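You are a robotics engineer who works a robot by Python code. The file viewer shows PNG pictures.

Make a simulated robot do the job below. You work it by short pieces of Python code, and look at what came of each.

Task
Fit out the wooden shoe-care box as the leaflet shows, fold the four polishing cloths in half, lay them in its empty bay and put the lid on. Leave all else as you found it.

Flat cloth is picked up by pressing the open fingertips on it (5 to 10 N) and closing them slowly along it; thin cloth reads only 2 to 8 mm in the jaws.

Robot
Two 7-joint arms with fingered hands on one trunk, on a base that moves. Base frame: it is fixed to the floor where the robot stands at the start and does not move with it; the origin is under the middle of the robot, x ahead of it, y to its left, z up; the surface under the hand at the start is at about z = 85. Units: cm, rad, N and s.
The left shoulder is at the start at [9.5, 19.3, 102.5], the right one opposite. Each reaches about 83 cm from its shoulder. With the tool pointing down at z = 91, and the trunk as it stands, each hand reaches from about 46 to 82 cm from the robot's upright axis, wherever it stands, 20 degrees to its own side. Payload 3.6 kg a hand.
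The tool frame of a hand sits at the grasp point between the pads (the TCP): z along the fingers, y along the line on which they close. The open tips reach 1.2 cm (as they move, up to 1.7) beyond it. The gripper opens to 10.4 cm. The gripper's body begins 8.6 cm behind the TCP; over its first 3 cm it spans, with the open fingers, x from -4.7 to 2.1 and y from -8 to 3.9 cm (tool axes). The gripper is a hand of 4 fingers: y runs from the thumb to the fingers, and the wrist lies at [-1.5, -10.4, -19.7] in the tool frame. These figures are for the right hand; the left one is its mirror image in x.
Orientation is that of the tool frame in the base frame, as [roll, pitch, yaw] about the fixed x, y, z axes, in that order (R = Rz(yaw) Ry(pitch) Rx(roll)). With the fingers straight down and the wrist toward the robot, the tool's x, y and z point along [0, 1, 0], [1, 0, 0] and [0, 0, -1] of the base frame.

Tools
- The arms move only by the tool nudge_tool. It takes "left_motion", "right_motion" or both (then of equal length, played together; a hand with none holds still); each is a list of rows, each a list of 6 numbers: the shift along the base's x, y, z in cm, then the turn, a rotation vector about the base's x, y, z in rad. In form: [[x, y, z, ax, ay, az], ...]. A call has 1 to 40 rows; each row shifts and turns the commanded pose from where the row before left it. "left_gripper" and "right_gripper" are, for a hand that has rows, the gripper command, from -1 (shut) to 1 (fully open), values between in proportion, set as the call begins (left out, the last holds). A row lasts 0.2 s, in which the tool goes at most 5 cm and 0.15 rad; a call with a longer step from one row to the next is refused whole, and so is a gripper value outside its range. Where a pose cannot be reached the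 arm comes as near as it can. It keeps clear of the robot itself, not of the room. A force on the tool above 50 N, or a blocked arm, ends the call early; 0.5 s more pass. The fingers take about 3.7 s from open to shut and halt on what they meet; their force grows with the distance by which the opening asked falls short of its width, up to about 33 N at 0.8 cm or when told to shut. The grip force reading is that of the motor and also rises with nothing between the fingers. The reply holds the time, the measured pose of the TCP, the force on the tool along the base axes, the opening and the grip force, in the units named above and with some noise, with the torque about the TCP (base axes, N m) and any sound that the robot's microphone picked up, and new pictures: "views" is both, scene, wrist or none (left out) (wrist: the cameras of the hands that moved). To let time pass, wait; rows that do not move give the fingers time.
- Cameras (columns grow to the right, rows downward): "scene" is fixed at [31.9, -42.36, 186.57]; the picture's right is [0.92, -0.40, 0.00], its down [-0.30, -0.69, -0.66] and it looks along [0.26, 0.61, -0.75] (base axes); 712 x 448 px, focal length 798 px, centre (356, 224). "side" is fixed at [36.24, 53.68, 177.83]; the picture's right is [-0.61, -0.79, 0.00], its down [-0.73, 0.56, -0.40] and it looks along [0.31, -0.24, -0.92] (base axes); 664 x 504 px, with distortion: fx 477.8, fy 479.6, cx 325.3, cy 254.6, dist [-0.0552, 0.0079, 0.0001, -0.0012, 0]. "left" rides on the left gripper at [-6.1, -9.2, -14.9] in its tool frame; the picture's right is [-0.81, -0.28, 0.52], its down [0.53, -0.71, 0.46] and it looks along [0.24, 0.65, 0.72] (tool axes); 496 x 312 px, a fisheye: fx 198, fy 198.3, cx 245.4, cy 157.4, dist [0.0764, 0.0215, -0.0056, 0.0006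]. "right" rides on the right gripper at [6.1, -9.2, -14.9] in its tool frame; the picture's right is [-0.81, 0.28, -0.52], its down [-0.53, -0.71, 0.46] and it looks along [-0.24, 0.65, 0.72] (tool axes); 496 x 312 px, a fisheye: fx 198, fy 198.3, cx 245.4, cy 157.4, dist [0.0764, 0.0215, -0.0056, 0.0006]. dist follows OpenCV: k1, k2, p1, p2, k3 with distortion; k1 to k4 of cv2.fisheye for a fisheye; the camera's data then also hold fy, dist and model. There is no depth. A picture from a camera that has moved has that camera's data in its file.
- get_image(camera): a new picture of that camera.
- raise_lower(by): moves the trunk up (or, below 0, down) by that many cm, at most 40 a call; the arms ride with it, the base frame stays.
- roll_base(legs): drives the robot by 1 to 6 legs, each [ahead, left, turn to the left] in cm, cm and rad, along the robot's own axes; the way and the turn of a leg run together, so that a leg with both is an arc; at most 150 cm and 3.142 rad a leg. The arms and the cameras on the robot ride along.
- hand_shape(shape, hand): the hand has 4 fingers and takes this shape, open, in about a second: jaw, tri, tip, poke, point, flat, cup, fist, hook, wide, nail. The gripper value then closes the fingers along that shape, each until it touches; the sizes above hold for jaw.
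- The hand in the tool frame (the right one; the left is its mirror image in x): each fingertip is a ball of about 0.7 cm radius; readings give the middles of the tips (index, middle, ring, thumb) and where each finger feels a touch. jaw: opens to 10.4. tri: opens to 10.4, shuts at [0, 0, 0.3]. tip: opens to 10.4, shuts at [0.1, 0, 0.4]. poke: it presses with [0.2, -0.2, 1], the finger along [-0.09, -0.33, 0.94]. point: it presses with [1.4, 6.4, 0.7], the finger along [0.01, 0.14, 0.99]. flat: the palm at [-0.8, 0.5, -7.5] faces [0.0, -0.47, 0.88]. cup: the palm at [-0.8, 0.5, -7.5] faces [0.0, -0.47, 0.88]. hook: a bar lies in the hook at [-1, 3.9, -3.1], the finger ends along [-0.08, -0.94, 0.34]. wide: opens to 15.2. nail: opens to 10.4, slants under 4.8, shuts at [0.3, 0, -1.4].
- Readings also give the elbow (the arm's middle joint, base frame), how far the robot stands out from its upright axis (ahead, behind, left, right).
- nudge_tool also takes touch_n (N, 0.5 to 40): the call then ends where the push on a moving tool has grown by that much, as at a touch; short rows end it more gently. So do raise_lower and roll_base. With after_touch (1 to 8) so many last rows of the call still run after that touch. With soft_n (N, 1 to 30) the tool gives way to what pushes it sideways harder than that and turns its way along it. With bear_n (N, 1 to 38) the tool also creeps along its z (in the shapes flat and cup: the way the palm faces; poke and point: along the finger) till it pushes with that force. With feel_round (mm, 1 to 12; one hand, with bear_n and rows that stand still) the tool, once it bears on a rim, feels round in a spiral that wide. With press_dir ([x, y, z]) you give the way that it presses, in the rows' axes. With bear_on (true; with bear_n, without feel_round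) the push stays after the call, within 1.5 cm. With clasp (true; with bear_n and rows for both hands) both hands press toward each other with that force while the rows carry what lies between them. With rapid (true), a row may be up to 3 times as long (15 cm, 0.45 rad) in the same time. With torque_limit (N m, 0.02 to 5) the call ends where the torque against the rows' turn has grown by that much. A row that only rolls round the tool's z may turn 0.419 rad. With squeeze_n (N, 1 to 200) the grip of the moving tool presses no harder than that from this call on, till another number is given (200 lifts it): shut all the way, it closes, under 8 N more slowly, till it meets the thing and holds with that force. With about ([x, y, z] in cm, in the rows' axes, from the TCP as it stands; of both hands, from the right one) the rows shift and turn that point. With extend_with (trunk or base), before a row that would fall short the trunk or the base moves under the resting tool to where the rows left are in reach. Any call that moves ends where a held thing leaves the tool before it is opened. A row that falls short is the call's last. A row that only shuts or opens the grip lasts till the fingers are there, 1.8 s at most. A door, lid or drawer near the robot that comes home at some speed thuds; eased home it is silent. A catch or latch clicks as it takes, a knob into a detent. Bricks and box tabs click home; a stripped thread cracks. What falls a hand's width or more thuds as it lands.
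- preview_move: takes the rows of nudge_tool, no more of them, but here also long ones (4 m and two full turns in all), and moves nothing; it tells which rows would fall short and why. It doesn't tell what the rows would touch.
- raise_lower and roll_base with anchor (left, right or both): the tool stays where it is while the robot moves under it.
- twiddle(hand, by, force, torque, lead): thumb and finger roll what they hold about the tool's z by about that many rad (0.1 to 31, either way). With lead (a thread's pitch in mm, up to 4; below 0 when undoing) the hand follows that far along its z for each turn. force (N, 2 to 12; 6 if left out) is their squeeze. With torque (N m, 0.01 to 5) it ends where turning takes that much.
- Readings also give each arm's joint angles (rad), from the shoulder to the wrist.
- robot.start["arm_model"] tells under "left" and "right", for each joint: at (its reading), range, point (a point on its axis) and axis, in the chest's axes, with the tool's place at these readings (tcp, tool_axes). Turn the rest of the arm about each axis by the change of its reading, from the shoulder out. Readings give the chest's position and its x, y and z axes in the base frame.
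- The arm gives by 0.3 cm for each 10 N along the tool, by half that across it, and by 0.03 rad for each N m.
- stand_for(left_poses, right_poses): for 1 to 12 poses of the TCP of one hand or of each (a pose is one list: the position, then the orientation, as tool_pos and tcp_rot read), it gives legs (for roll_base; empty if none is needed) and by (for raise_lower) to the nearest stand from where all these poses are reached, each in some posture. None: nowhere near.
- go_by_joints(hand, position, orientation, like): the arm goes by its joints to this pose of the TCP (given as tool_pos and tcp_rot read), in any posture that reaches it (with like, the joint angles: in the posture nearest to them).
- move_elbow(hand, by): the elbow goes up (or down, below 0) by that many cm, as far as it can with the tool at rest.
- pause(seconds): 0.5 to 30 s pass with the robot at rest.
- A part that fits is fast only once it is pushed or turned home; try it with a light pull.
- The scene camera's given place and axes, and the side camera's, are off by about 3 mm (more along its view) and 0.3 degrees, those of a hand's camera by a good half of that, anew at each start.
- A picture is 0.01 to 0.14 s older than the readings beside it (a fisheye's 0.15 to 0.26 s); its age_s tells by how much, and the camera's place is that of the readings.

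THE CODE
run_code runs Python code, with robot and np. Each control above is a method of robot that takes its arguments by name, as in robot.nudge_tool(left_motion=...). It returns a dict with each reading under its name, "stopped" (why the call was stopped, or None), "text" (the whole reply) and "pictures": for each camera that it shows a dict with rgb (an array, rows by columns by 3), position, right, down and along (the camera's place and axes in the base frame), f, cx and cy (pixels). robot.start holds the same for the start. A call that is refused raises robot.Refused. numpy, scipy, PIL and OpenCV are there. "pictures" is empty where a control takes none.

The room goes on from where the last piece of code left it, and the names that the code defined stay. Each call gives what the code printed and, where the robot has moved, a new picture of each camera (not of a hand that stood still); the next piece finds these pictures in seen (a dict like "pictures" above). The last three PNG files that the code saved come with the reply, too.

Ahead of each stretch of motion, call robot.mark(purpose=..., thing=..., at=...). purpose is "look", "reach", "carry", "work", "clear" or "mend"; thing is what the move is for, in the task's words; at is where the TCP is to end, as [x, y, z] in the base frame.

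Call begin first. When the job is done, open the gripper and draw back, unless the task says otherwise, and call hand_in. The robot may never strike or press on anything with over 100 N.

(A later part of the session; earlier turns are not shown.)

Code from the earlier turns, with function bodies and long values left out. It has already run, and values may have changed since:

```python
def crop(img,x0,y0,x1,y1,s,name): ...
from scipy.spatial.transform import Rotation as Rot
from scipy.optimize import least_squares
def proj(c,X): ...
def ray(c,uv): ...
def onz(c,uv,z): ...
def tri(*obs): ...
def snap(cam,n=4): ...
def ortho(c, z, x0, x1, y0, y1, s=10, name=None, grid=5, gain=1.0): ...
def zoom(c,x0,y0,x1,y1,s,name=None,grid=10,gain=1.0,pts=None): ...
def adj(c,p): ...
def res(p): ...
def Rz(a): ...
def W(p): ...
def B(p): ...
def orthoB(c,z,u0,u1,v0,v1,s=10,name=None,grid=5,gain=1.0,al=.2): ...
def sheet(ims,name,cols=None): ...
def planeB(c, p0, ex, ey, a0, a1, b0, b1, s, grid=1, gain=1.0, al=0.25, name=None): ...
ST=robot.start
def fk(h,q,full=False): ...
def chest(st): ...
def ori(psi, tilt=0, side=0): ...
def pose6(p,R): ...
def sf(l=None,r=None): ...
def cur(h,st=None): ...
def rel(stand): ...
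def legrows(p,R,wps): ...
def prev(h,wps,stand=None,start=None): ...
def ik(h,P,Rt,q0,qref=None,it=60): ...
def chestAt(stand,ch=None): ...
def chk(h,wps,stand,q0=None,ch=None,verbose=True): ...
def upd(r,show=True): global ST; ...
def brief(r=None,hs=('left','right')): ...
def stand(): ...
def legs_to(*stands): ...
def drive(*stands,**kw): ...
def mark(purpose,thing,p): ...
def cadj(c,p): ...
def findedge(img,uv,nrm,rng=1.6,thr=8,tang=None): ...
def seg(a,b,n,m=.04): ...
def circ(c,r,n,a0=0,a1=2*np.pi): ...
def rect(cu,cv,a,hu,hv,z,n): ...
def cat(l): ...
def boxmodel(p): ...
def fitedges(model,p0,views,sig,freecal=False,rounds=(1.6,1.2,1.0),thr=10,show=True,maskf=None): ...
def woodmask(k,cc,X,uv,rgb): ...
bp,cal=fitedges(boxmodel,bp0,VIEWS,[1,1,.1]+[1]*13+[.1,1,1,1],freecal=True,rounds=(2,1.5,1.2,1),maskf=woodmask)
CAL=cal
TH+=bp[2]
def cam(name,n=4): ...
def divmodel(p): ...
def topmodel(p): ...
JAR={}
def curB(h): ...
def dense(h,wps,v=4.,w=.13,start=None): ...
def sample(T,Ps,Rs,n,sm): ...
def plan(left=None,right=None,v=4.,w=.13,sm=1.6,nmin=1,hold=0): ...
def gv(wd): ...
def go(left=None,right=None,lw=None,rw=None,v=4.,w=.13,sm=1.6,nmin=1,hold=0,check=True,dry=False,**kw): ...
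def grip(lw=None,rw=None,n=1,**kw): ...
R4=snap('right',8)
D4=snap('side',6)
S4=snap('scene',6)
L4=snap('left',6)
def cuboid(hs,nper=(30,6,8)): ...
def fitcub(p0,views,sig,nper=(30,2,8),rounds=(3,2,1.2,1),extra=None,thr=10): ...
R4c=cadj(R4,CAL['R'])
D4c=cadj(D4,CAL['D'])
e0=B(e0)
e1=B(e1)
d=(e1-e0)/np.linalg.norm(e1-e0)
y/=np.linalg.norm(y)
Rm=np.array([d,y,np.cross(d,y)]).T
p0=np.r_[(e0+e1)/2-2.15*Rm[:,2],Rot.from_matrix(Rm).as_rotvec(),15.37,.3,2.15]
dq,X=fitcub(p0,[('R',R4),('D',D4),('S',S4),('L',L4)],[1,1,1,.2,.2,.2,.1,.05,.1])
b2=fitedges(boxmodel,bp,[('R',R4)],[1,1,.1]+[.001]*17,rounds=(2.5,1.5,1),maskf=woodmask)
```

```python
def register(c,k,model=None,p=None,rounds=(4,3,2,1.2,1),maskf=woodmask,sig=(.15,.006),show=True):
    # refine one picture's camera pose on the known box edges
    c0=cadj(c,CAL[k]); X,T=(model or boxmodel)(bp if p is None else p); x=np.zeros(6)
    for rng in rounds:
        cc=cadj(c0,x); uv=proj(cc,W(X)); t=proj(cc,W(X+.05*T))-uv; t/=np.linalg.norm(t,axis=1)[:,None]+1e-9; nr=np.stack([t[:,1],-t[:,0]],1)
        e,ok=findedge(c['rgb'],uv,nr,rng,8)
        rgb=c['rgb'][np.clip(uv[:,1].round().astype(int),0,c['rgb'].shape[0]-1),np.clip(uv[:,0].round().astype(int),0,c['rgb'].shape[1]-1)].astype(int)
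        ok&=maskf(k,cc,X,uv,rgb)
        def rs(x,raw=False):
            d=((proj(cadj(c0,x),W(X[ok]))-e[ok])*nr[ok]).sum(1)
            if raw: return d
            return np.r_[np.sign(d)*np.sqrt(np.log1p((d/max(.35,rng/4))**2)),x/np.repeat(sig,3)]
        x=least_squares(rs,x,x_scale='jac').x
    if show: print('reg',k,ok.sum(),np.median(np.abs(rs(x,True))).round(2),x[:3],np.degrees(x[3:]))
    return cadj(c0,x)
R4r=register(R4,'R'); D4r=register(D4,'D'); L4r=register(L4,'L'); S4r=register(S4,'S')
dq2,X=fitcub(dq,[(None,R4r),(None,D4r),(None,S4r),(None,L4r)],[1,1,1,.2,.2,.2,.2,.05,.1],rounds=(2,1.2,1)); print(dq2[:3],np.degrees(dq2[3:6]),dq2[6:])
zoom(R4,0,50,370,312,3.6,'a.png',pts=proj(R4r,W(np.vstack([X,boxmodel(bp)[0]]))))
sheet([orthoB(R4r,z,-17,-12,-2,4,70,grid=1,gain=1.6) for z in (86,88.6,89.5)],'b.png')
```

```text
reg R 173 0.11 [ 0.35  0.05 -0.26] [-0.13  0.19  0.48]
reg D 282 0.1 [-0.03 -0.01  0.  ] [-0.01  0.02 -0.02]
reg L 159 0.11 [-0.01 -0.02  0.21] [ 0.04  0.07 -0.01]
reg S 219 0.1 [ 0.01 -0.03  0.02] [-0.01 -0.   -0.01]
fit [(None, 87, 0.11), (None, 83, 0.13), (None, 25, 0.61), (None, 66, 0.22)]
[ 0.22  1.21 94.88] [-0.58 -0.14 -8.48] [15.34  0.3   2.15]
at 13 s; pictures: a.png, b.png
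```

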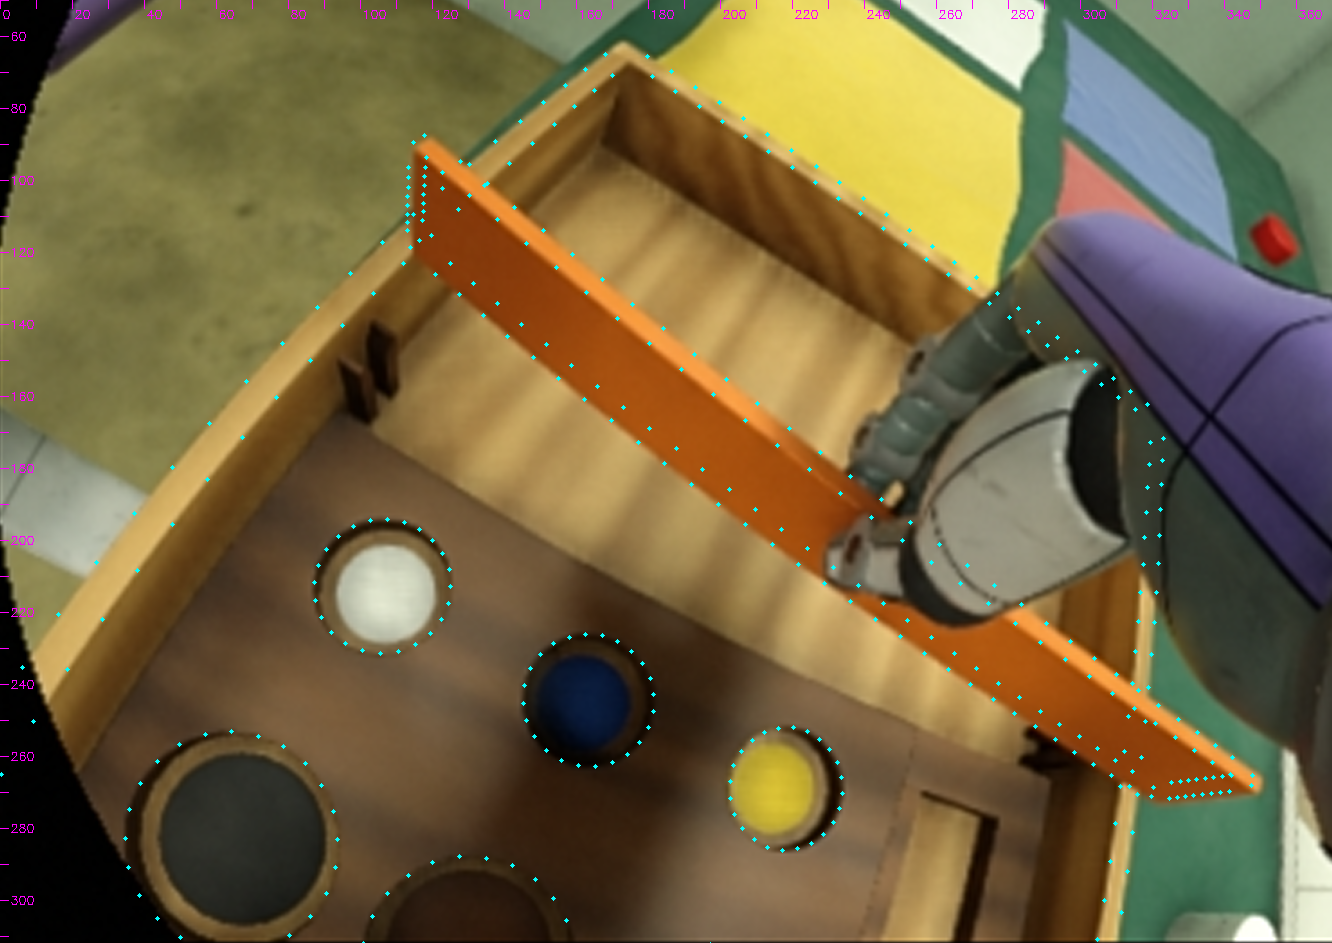

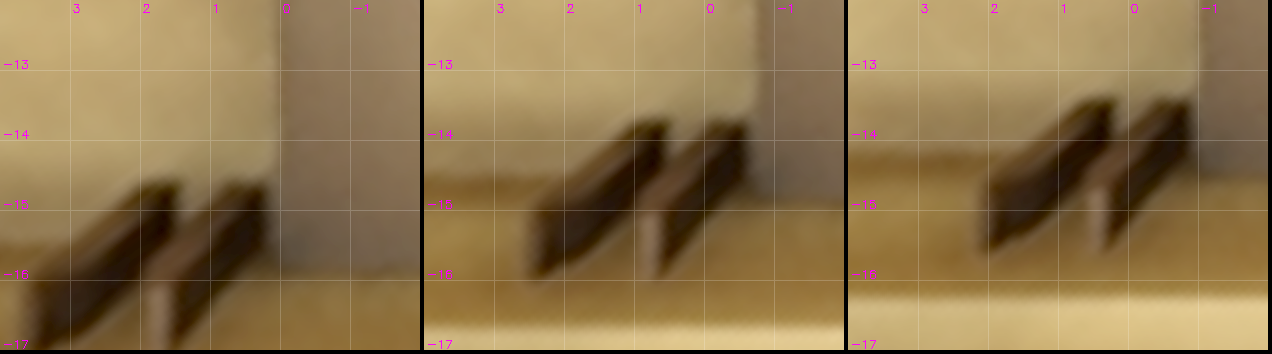

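```python
def fixpose(h,objc,objR,tc,tR=np.eye(3)):
    # hand pose that takes the held thing from (objc,objR) to (tc,tR), all in box axes
    p,R=curB(h); Q=tR@objR.T; return np.array(tc)+Q@(p-objc), Rz(TH)@Q@Rz(-TH)@R
oc=dq2[:3]+[.05,0,0]; oR=Rot.from_rotvec(dq2[3:6]).as_matrix()
p,R=fixpose('right',oc,oR,[0,1.2,93.6]); print(p)
go(right=[(p,R)],w=.07)
R5=snap('right',8);D5=snap('side',6);S5=snap('scene',6);L5=snap('left',6)
R5r=register(R5,'R'); D5r=cadj(D5,CAL['D']); L5r=register(L5,'L'); S5r=cadj(S5,CAL['S'])
dq3,X=fitcub(np.r_[0,1.2,93.6,0,0,0,15.28,.3,2.15],[(None,R5r),(None,D5r),(None,L5r)],[1,1,1,.2,.2,.2,.3,.05,.1],rounds=(3,2,1.2,1),nper=(30,6,14)); print(dq3[:3],np.degrees(dq3[3:6]),dq3[6:])
zoom(R5,60,60,370,312,4.2,'a.png',pts=proj(R5r,W(np.vstack([X,boxmodel(bp)[0]]))))
sheet([planeB(c,[0,1.2+dv,0],[1,0,0],[0,0,1],u-3,u+3,90,97,55,gain=1.3) for u in(-15,15) for c,dv in ((R5r,-.3),(D5r,.3),(L5r,.3),(S5r,-.3))],'b.png',4)
```

```text
[-0.5   1.29 94.69]
t 14.6 stopped: None
  | right_touch: [[0.81, 0.3, 0.42], [-0.96, -0.02, 0.44], [-2.69, -0.18, -0.08], [0.07, -0.4, 0.27]] | right joints allow a turn about the tool's z of: [3.142, -2.094]
  r B[-0.51  1.29 94.67] psi 98.3 z[-0.005, 0.005, -1.0] F[-0.44  0.26 -0.6 ] M[-0.01 -0.04 -0.01] w 0.00 ff 18.5 q[ 2.28  0.27 -1.27  1.8   1.72 -1.21 -0.  ] elb[  4. -36. 106.]
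reg R 172 0.12 [ 0.1   0.25 -0.03] [ 0.11 -0.05  0.02]
reg L 144 0.12 [ 0.02 -0.02  0.2 ] [ 0.07  0.03 -0.01]
fit [(None, 121, 0.1), (None, 106, 0.19), (None, 125, 0.19)]
[-0.01  1.13 93.24] [ 0.26 -0.64  0.22] [15.38  0.29  2.17]
at 15 s; pictures: scene, right, side, a.png, b.png
```

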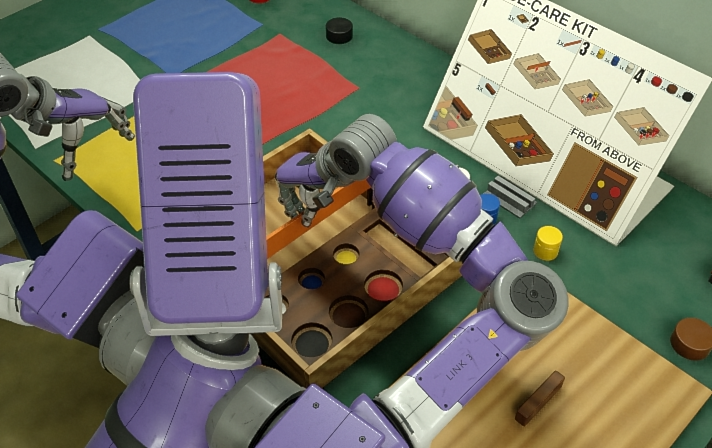

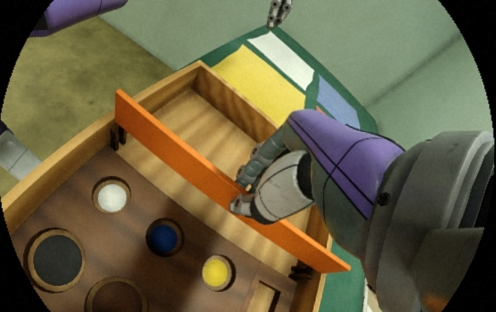

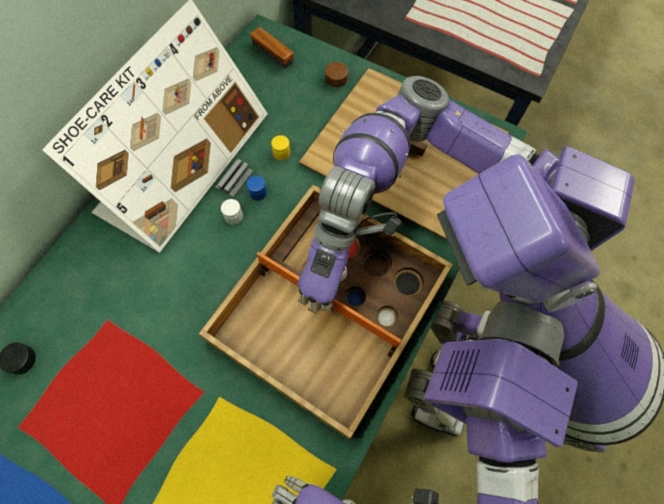

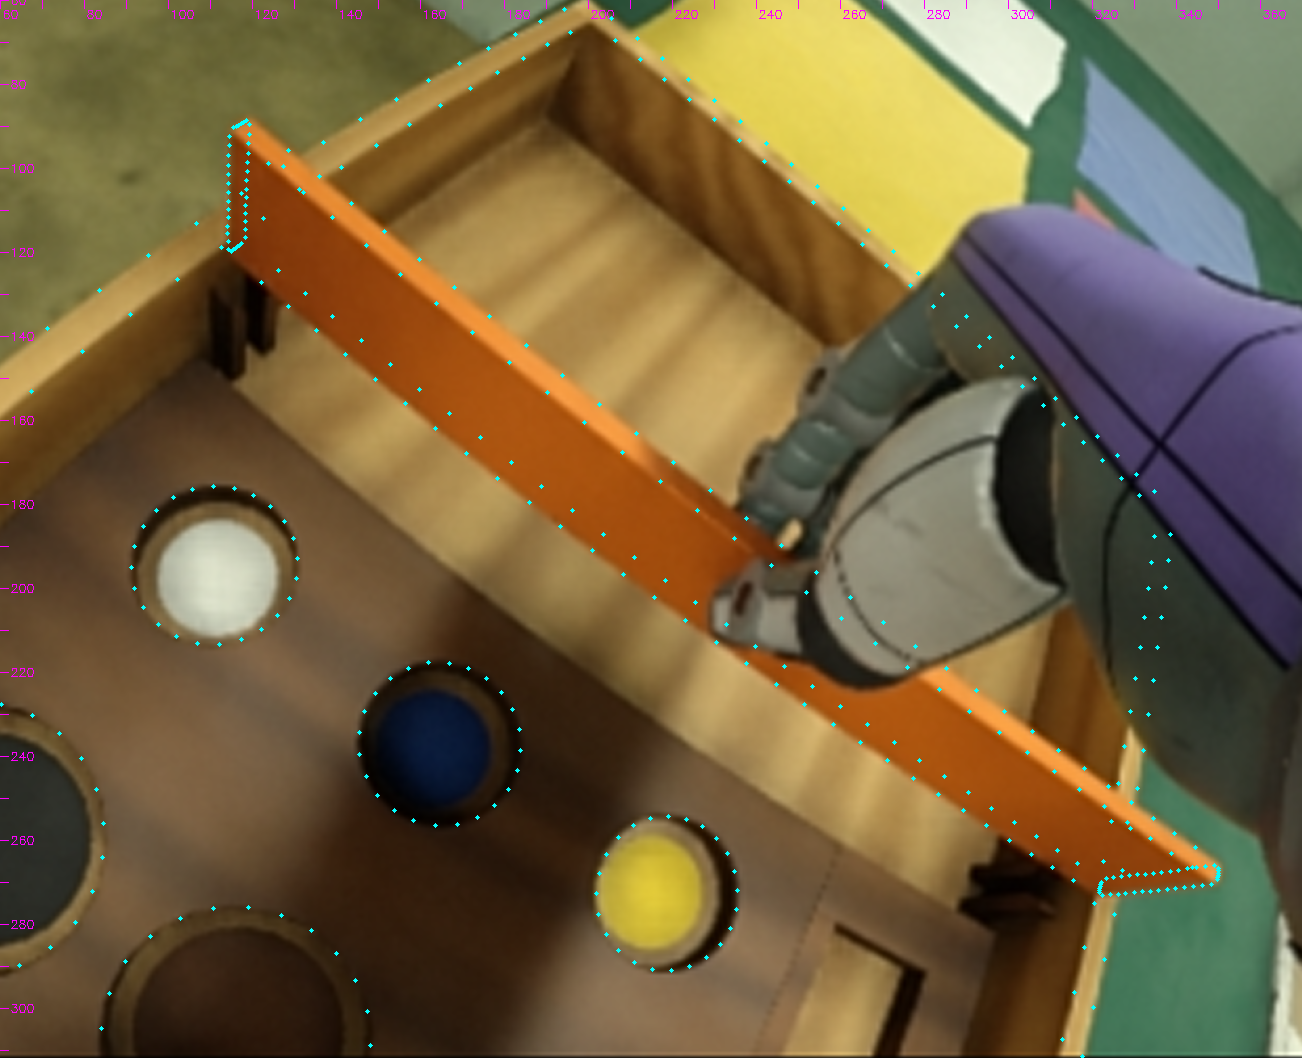

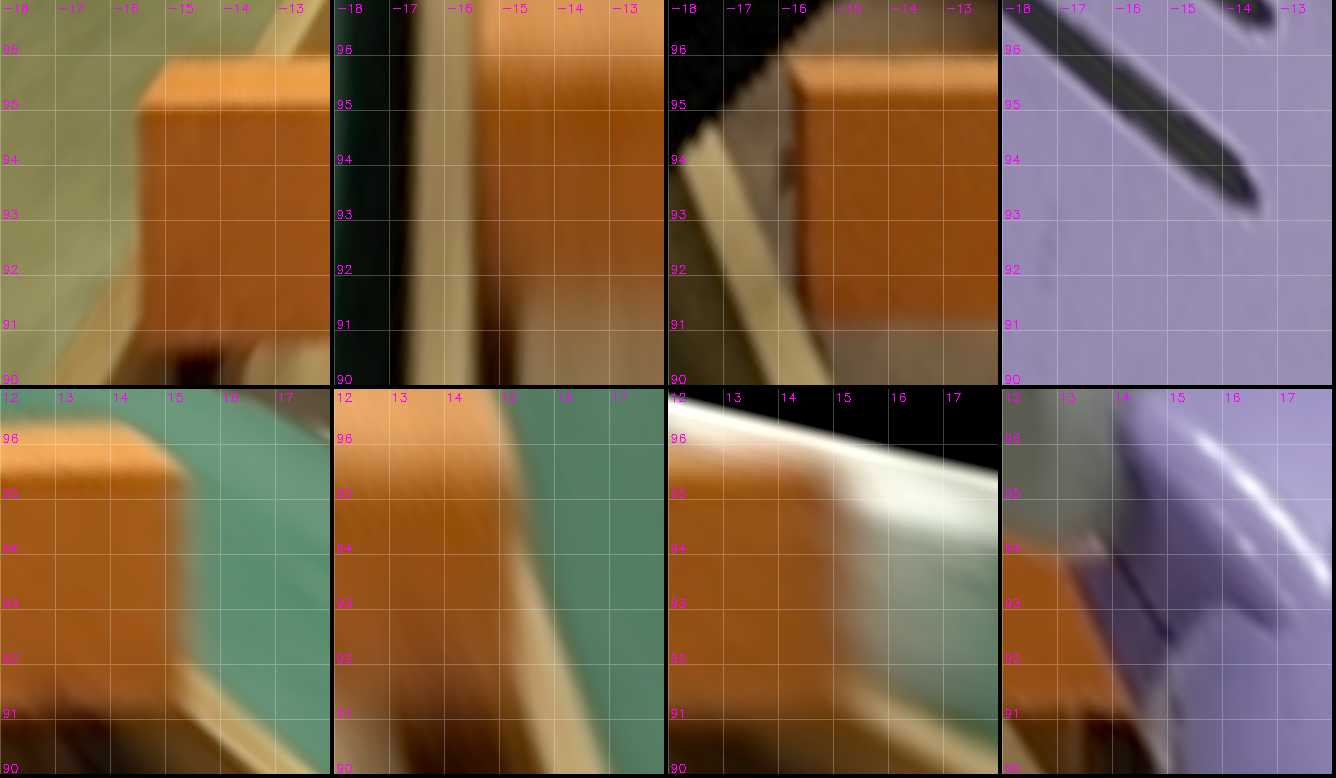

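```python
p,R=curB('right')
p1=p+[.07,.06,0]
R2_=Rz(TH)@Rot.from_rotvec(np.radians([0,.5,-.2])).as_matrix()@Rz(-TH)@R
r=go(right=[(p1+[0,0,-.1],R,.3),(p1+[0,0,-1.5],R,.5),(p1+[0,0,-5.5],R2_,.5)],touch_n=5,sm=1)
print(r['right_touch'],r['right_fingertips'])
```

```text
t 17.4 stopped: None
  | right_touch: [[0.82, 0.27, 0.45], [-0.89, -0.02, 0.4], [-2.6, -0.2, -0.11], [0.13, -0.46, 0.33]] | right joints allow a turn about the tool's z of: [3.142, -2.094]
  r B[-0.44  1.39 89.31] psi 98.4 z[-0.011, 0.011, -1.0] F[ 0.06 -0.13  2.5 ] M[-0.03 -0.01  0.  ] w 0.00 ff 17.8 q[ 2.19  0.29 -1.35  1.84  1.63 -1.13 -0.01] elb[  4. -37. 103.]
[[0.82, 0.27, 0.45], [-0.89, -0.02, 0.4], [-2.6, -0.2, -0.11], [0.13, -0.46, 0.33]] [[0.75, 0.68, 0.37], [-0.86, 0.48, 0.44], [-2.7, 0.27, 0.0], [0.12, -0.89, 0.27]]
at 17 s; pictures: scene, right, side
```

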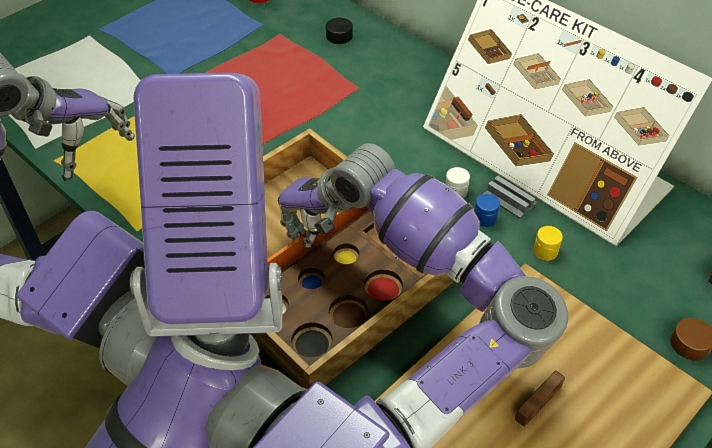

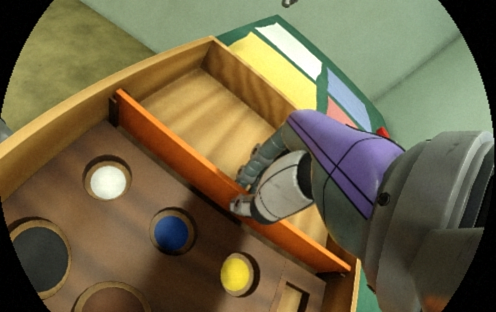

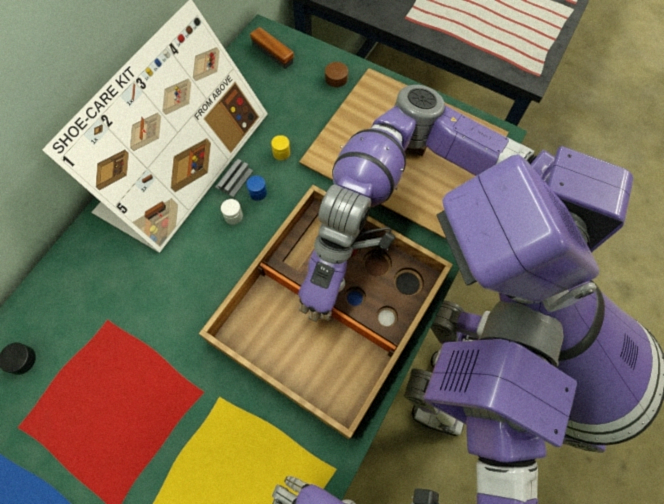

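```python
R6=snap('right',8);D6=snap('side',6);L6=snap('left',6)
R6r=register(R6,'R'); D6r=cadj(D6,CAL['D']); L6r=register(L6,'L')
dq4,X=fitcub(np.r_[0,1.2,88.1,0,0,0,15.35,.3,2.15],[(None,R6r),(None,D6r),(None,L6r)],[.1,1,1,.2,.2,.2,.01,.02,.02],rounds=(2,1.2,1),nper=(30,2,2)); print(dq4[:3],np.degrees(dq4[3:6]),dq4[6:])
zoom(R6,80,60,370,312,4,'a.png');zoom(L6,280,0,496,150,5,'b.png',pts=proj(L6r,W(X)),gain=1.3)
```

```text
reg R 152 0.11 [ 0.23  0.13 -0.21] [ 0.08 -0.16 -0.04]
reg L 186 0.19 [ 0.01 -0.05  0.18] [0.05 0.04 0.03]
fit [(None, 80, 0.1), (None, 69, 0.3), (None, 74, 0.2)]
[ 0.03  1.23 88.09] [ 0.15 -0.14  0.2 ] [15.35  0.3   2.15]
at 17 s; pictures: a.png, b.png
```

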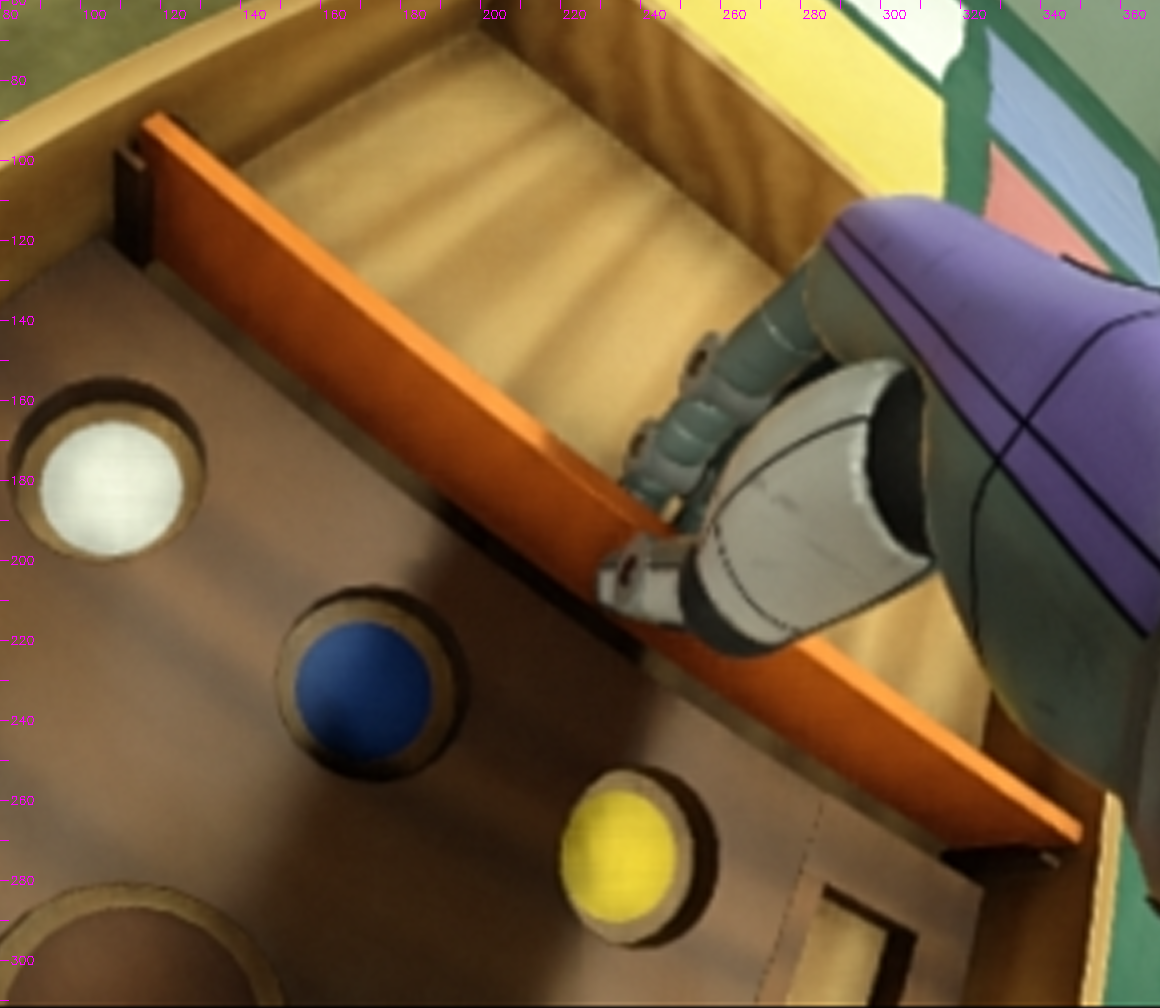

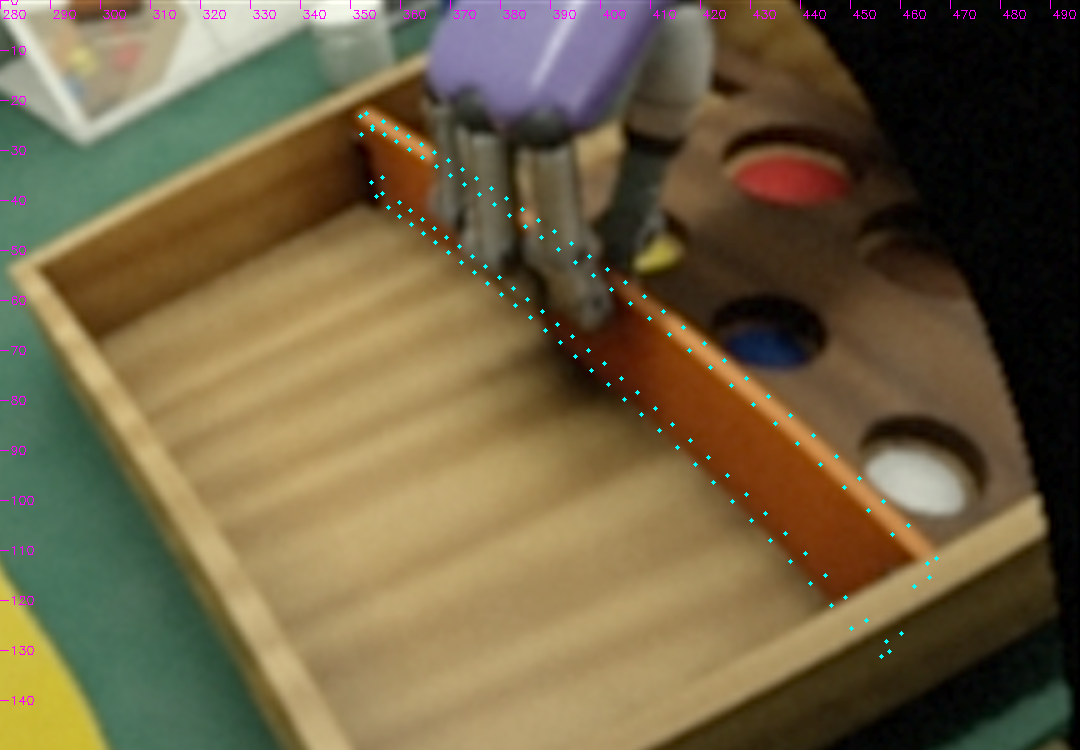

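```python
p,R=curB('right')
mark('clear','divider',p+[0,0,6])
grip(rw=2.4,n=1)
JAR={n:JAR[n]+[-.08,.03,0,0] for n in JAR}
mark('reach','yellow jar',[JAR['yellow'][0],JAR['yellow'][1],88.2])
go(right=[(p+[0,0,4],R,2),(p+[6,-6,8],ori(80)),([24,-22,97],ori(40))])
r=upd(robot.hand_shape(shape='tri',hand='right')); print(r['right_fingertips'])
```

```text
t 18.8 stopped: None
  | left_mean force: [-0.08, -0.32, -0.15] | right_mean force: [-0.05, 0.08, 1.01] | right joints allow a turn about the tool's z of: [3.142, -2.094]
  r B[-0.44  1.38 89.21] psi 98.4 z[-0.01, 0.009, -1.0] F[0.  0.  0.1] M[ 0.01 -0.    0.  ] w 2.47 ff 0.1 q[ 2.19  0.29 -1.35  1.85  1.63 -1.13 -0.01] elb[  4. -37. 103.]
t 21.9 stopped: None
  | right joints allow a turn about the tool's z of: [2.443, -1.396]
  r B[ 24.06 -22.12  96.93] psi 39.8 z[-0.003, 0.001, -1.0] F[-0.19  0.07  0.  ] M[-0.01 -0.02 -0.01] w 2.47 ff 0.0 q[ 2.34  0.75 -1.32  1.54  1.49 -1.29  0.28] elb[ -0. -51. 107.]
t 22.8 stopped: None
  l B[-18.15  29.4  100.03] psi 8.8 z[0.002, 0.0, -1.0] F[-0.09  0.03 -0.1 ] M[-0.   -0.01  0.01] w 10.37 ff 0.1 q[-0.5   1.1   2.01  2.21  1.8  -1.71  0.21] elb[-49.  29.  99.]
  r B[ 24.03 -22.09  96.97] psi 39.8 z[-0.004, 0.003, -1.0] F[-0.28  0.1   0.4 ] M[-0.03  0.   -0.02] w 9.67 ff 0.0 q[ 2.34  0.74 -1.32  1.54  1.49 -1.29  0.28] elb[ -0. -51. 107.]
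[[0.86, 5.8, 0.28], [-1.0, 5.79, 0.4], [-2.42, -0.84, -5.14], [0.04, -5.83, 0.19]]
at 23 s; pictures: scene, right, side
```

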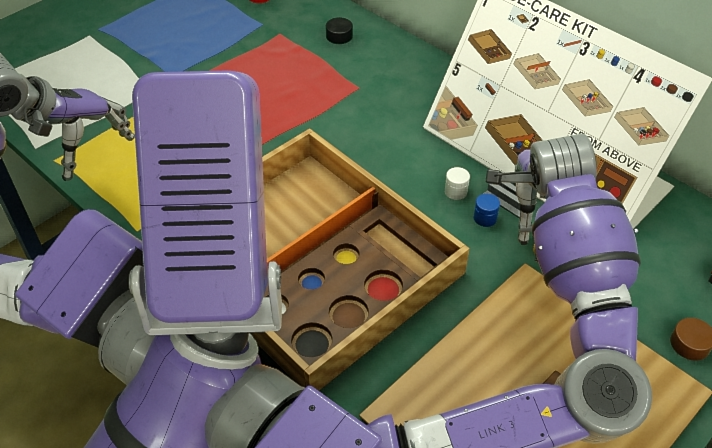

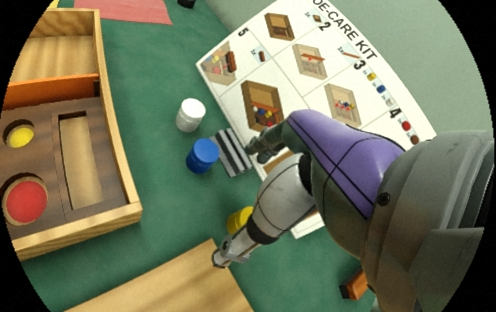

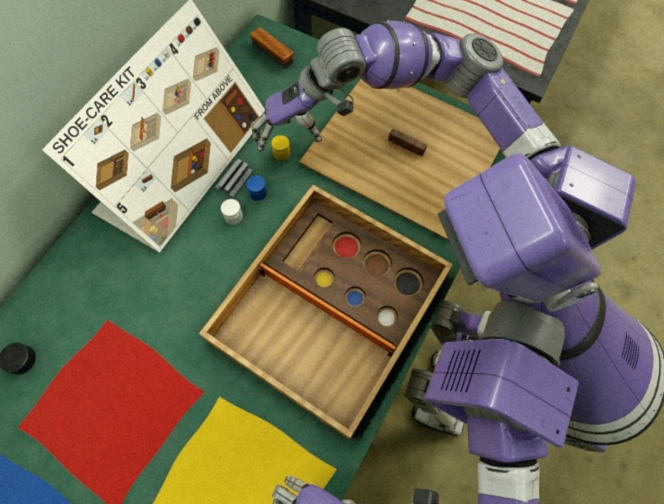

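```python
j=JAR['yellow']; Rj=ori(40); g=np.array([j[0],j[1],88.35])
go(right=[(g+[0,0,4],Rj),(g,Rj,1.3)],rw=6.0,v=2.5)
r=grip(rw=0,n=1,squeeze_n=10); print(r['right_fingertips'])
```

```text
t 27.2 stopped: None
  | right joints allow a turn about the tool's z of: [2.269, -0.873]
  r B[ 29.3  -25.04  88.39] psi 39.8 z[0.0, -0.003, -1.0] F[-0.03  0.22  0.2 ] M[-0.03  0.   -0.01] w 5.90 ff 0.0 q[ 2.2   0.74 -1.37  1.37  1.47 -1.11  0.09] elb[ -0. -51. 103.]
t 29.3 stopped: None
  | left_mean force: [0.08, -0.02, -0.14] | right_mean force: [-0.21, 0.08, 0.21] | right_touch: [[0.69, 1.74, 0.43], [-0.7, 1.57, 0.31], -, [-0.15, -2.17, 0.32]] | right joints allow a turn about the tool's z of: [2.269, -0.873]
  r B[ 29.31 -25.05  88.39] psi 39.8 z[-0.001, -0.001, -1.0] F[-0.09  0.35  0.2 ] M[-0.04  0.   -0.02] w 3.30 ff 7.9 q[ 2.2   0.74 -1.37  1.37  1.47 -1.11  0.09] elb[ -0. -51. 103.]
[[0.95, 2.19, 0.38], [-0.98, 2.15, 0.29], [-2.51, -0.72, -6.14], [0.08, -2.63, 0.25]]
at 29 s; pictures: scene, right, side
```

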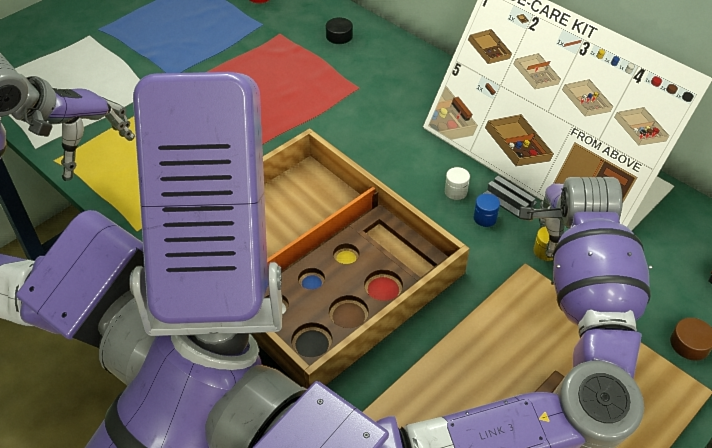

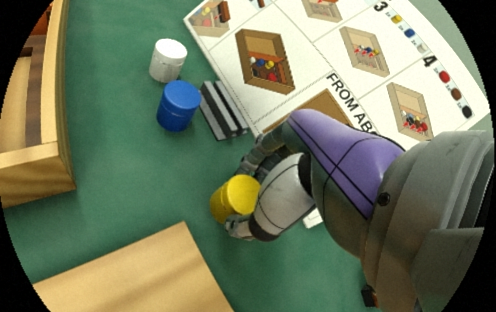

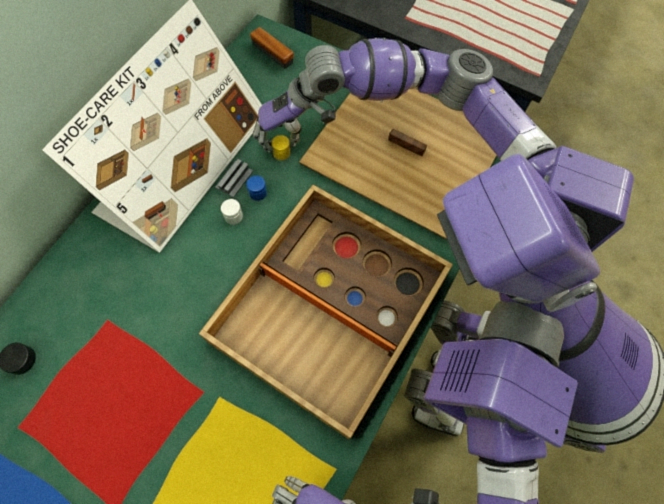

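```python
HOLE={n:np.array([bp[8]+i*bp[9],bp[10+k]]) for k,ns in enumerate((('white','blue','yellow'),('black','brown','red'))) for i,n in enumerate(ns)}
print(HOLE)
def tipcentre(h):
    t=np.array(ST[h+'_fingertips'])[[0,1,3]][:,:2]; A=2*(t[1:]-t[0]); c=np.linalg.solve(A,(t[1:]**2).sum(1)-(t[0]**2).sum()); return c,np.linalg.norm(t[0]-c)
print(tipcentre('right'))
p,R=curB('right'); Rj=ori(45)
c,_=tipcentre('right'); off=Rz(-TH)@Rj@np.r_[c,0]
t=np.r_[HOLE['yellow'],91.0]-off
mark('carry','yellow jar',t-[0,0,1.7])
r=go(right=[(p+[-.5,0,5],R,2.5),(p+[-5,3.5,8],R),(t+[2.5,-1.5,5.3],Rj),(t+[0,0,3],Rj,2.5),(t,Rj,1.5)])
print(r['right_fingertips'],tipcentre('right'))
def cylmodel_for(c):
    # outline of an upright-ish cylinder as one camera sees it; p=(centre of top, tilt u, tilt v, radius, height)
    def model(p):
        Rm=Rot.from_rotvec([p[3],p[4],0]).as_matrix(); d=Rm.T@(B(c['position'])-p[:3]); a=np.arctan2(d[1],d[0]); rho=np.hypot(d[0],d[1]); b=np.arccos(min(p[5]/max(rho,1e-6),1))
        l=[circ([0,0,0],p[5],36),circ([0,0,-p[6]],p[5],18,a-b*.9,a+b)]
        for s in(-1,1):
            e=p[5]*np.array([np.cos(a+s*b),np.sin(a+s*b),0]); l.append(seg(e,e-[0,0,p[6]],10,.1))
        X,T=cat(l); return X@Rm.T+p[:3],T@Rm.T
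    return model
def fitcyl(p0,cs,sig=(1,1,.3,.08,.08,.03,.05),rounds=(4,2.5,1.5,1),colour=None):
    ms=[cylmodel_for(c) for c in cs]; n=74
    def model(p): return cat([m(p) for m in ms])
    def mask(k,cc,X,uv,rgb):
        i=[j for j,c in enumerate(cs) if c is cc][0]; ok=np.zeros(len(X),bool); ok[i*n:(i+1)*n]=True
        if colour is not None:
            ctr=uv[i*n:(i+1)*n].mean(0); dv=ctr-uv; dv/=np.linalg.norm(dv,axis=1)[:,None]+1e-9; q=(uv+dv*2.5).round().astype(int)
            q[:,0]=np.clip(q[:,0],0,cc['rgb'].shape[1]-1);q[:,1]=np.clip(q[:,1],0,cc['rgb'].shape[0]-1); ok&=colour(cc['rgb'][q[:,1],q[:,0]].astype(float))
        return ok&woodmask(k,cc,X,uv,rgb)
    p=fitedges(model,p0,[(None,c) for c in cs],sig,rounds=rounds,maskf=mask,thr=7)
    ax=Rot.from_rotvec([p[3],p[4],0]).as_matrix()[:,2]; bot=p[:3]-p[6]*ax
    print('top',p[:3],'bottom',bot,'tilt',np.degrees(p[3:5]),'r,h',p[5:])
    ims=[]
    for c,m in zip(cs,ms):
        uv=proj(c,W(m(p)[0])); ctr=uv.mean(0); hw=max(np.ptp(uv,axis=0).max()*.85,16); ims.append(zoom(c,ctr[0]-hw,ctr[1]-hw,ctr[0]+hw,ctr[1]+hw,230/hw,pts=uv,gain=1.3))
    return p,bot,ims
COL=dict(yellow=lambda c:(c[:,2]<.45*c[:,1])&(c[:,1]>.72*c[:,0]),blue=lambda c:(c[:,2]>1.3*c[:,0])&(c[:,2]>1.1*c[:,1]),red=lambda c:c[:,0]>2*c[:,1],white=None,black=None,brown=None)
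def held(h,dz):
    p,R=curB(h); c,_=tipcentre(h); return p+Rz(-TH)@R@np.r_[c,-dz]
cs=[register(snap('right',6),'R'),cam('side',5),register(snap('left',5),'L')]
pj,bot,ims=fitcyl(np.r_[held('right',.76),0,0,1.95,4.15],cs,colour=COL['yellow']); sheet(ims,'a.png'); print(held('right',.76),HOLE['yellow'])
```

```text
{'white': array([-10.83,  -4.24]), 'blue': array([-3.41, -4.24]), 'yellow': array([ 4.01, -4.24]), 'black': array([-10.83, -12.84]), 'brown': array([ -3.41, -12.84]), 'red': array([  4.01, -12.84])}
(array([ 0.03, -0.13]), np.float64(2.4974962012042248))
t 32.7 stopped: None
  | right_touch: [[0.88, 1.79, 0.53], [-0.71, 1.64, 0.41], -, [-0.02, -2.21, 0.26]] | right joints allow a turn about the tool's z of: [2.618, -3.491]
  r B[ 4.14 -4.13 90.95] psi 45.0 z[0.0, -0.003, -1.0] F[ 0.32 -0.01 -0.5 ] M[0.01 0.04 0.01] w 3.07 ff 9.5 q[ 2.36  0.41 -1.44  2.09  1.21 -1.35  1.1 ] elb[  3. -41. 107.]
[[0.94, 2.18, 0.54], [-0.92, 2.11, 0.37], [-2.49, -0.51, -6.58], [0.08, -2.67, 0.32]] (array([ 0.1 , -0.17]), np.float64(2.4982581957189205))
reg R 177 0.11 [ 0.27 -0.   -0.1 ] [ 0.19  0.01 -0.  ]
reg L 186 0.11 [-0.   -0.04  0.2 ] [ 0.05  0.09 -0.01]
fit [(None, 35, 0.2), (None, 44, 0.21), (None, 50, 0.16)]
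top [ 4.07 -4.02 92.06] bottom [ 4.21 -4.3  87.91] tilt [-3.94 -2.04] r,h [1.93 4.16]
[ 3.95 -4.18 91.71] [ 4.01 -4.24]
at 33 s; pictures: scene, right, side, a.png
```

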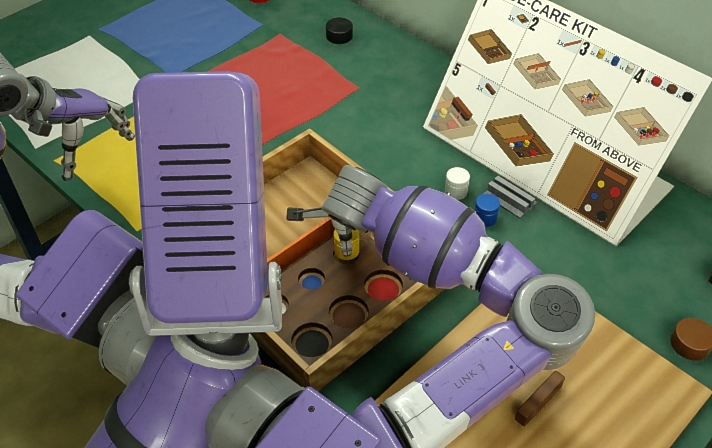

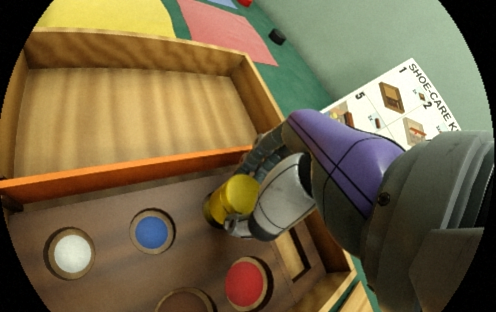

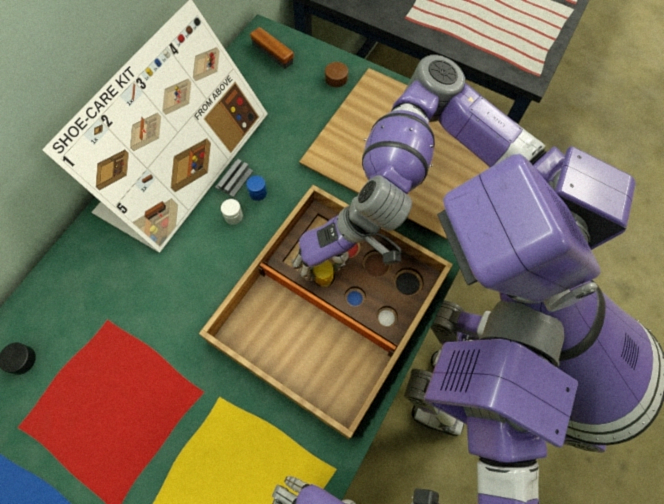

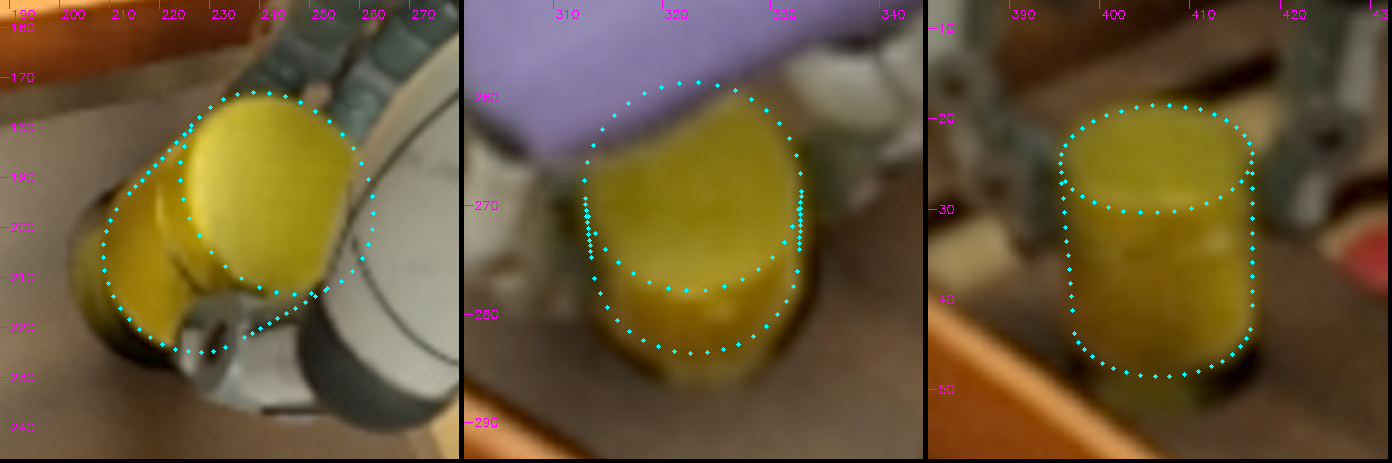

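```python
def seat(h,pj,bot,name,zfloor=85.95,touch=4,extra=.25):
    oR=Rot.from_rotvec([pj[3],pj[4],0]).as_matrix()
    p1,R1_=fixpose(h,bot,oR,np.r_[HOLE[name],min(bot[2]-.1,87.35)])
    p2,_=fixpose(h,bot,oR,np.r_[HOLE[name],zfloor-extra])
    r=go(**{h:[(p1,R1_,.4),(p2,R1_,.5)]},w=.035,touch_n=touch,sm=.8)
    print('expected TCP z',p2[2]+extra); return r
r=seat('right',pj,bot,'yellow')
```

```text
t 34.8 stopped: stopped in row 7 (right hand): the force on the tool changed by as much as was asked; the commanded pose now lies on the row's line, as far along as the tool got
  | right_touch: [[0.65, 1.71, 0.4], [-0.64, 1.62, 0.25], -, [-0.14, -2.16, 0.24]] | right joints allow a turn about the tool's z of: [2.793, -3.665] | stopped in row 7 (right hand): the force on the tool changed by as much as was asked; the commanded pose now lies on the row's line, as far along as the tool got
  r B[ 4.04 -4.27 89.24] psi 44.9 z[-0.031, 0.07, -0.997] F[ 0.16 -0.16  0.9 ] M[-0.    0.08  0.03] w 3.22 ff 9.9 q[ 2.3   0.46 -1.46  2.13  1.16 -1.27  1.13] elb[  3. -43. 106.]
expected TCP z 88.9905977217218
at 35 s; pictures: scene, right, side
```

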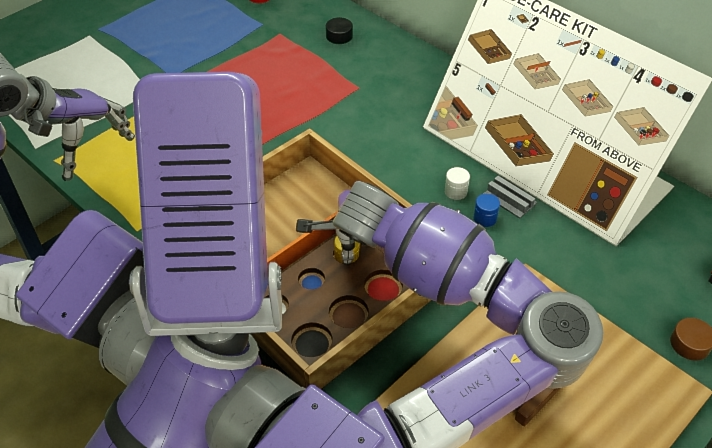

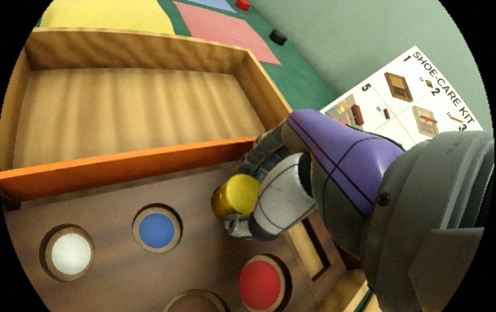

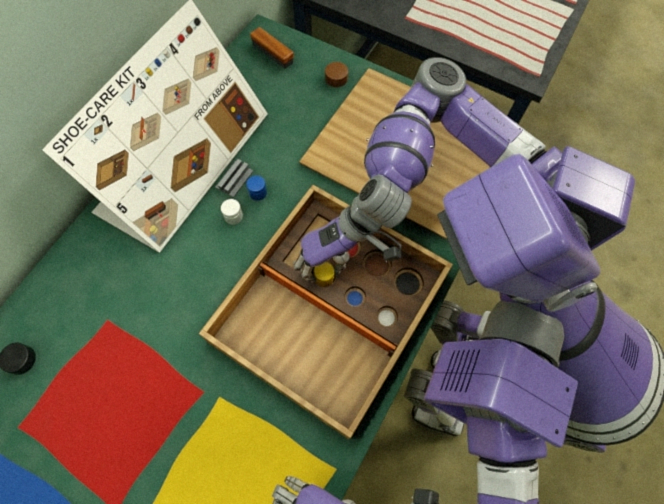

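```python
cs=[register(snap('right',6),'R'),cam('side',5),register(snap('left',5),'L')]
def fittop(p0,cs,colour=None,sig=(1,1,1,.03),rounds=(3,2,1.2)):
    def mask(k,cc,X,uv,rgb):
        ok=woodmask(k,cc,X,uv,rgb)
        if colour is not None:
            dv=uv.mean(0)-uv; dv/=np.linalg.norm(dv,axis=1)[:,None]+1e-9; q=(uv+dv*2.5).round().astype(int)
            q[:,0]=np.clip(q[:,0],0,cc['rgb'].shape[1]-1);q[:,1]=np.clip(q[:,1],0,cc['rgb'].shape[0]-1); ok&=colour(cc['rgb'][q[:,1],q[:,0]].astype(float))
        return ok
    p=fitedges(topmodel,p0,[(None,c) for c in cs],sig,rounds=rounds,maskf=mask,thr=6); ims=[]
    for c in cs:
        uv=proj(c,W(topmodel(p)[0])); ctr=uv.mean(0); hw=max(np.ptp(uv,axis=0).max()*1.1,16); ims.append(zoom(c,ctr[0]-hw,ctr[1]-hw,ctr[0]+hw,ctr[1]+hw,230/hw,pts=uv,gain=1.3))
    print('top',p); return p,ims
pt,ims=fittop(np.r_[HOLE['yellow'],90.2,1.93],cs,COL['yellow']); sheet(ims,'a.png')
```

```text
reg R 161 0.13 [0.12 0.16 0.12] [ 0.15 -0.02  0.04]
reg L 186 0.11 [-0.01 -0.05  0.22] [0.04 0.11 0.01]
fit [(None, 22, 0.19), (None, 27, 0.13), (None, 31, 0.11)]
top [ 4.1  -4.32 89.97  1.96]
at 35 s; pictures: a.png
```

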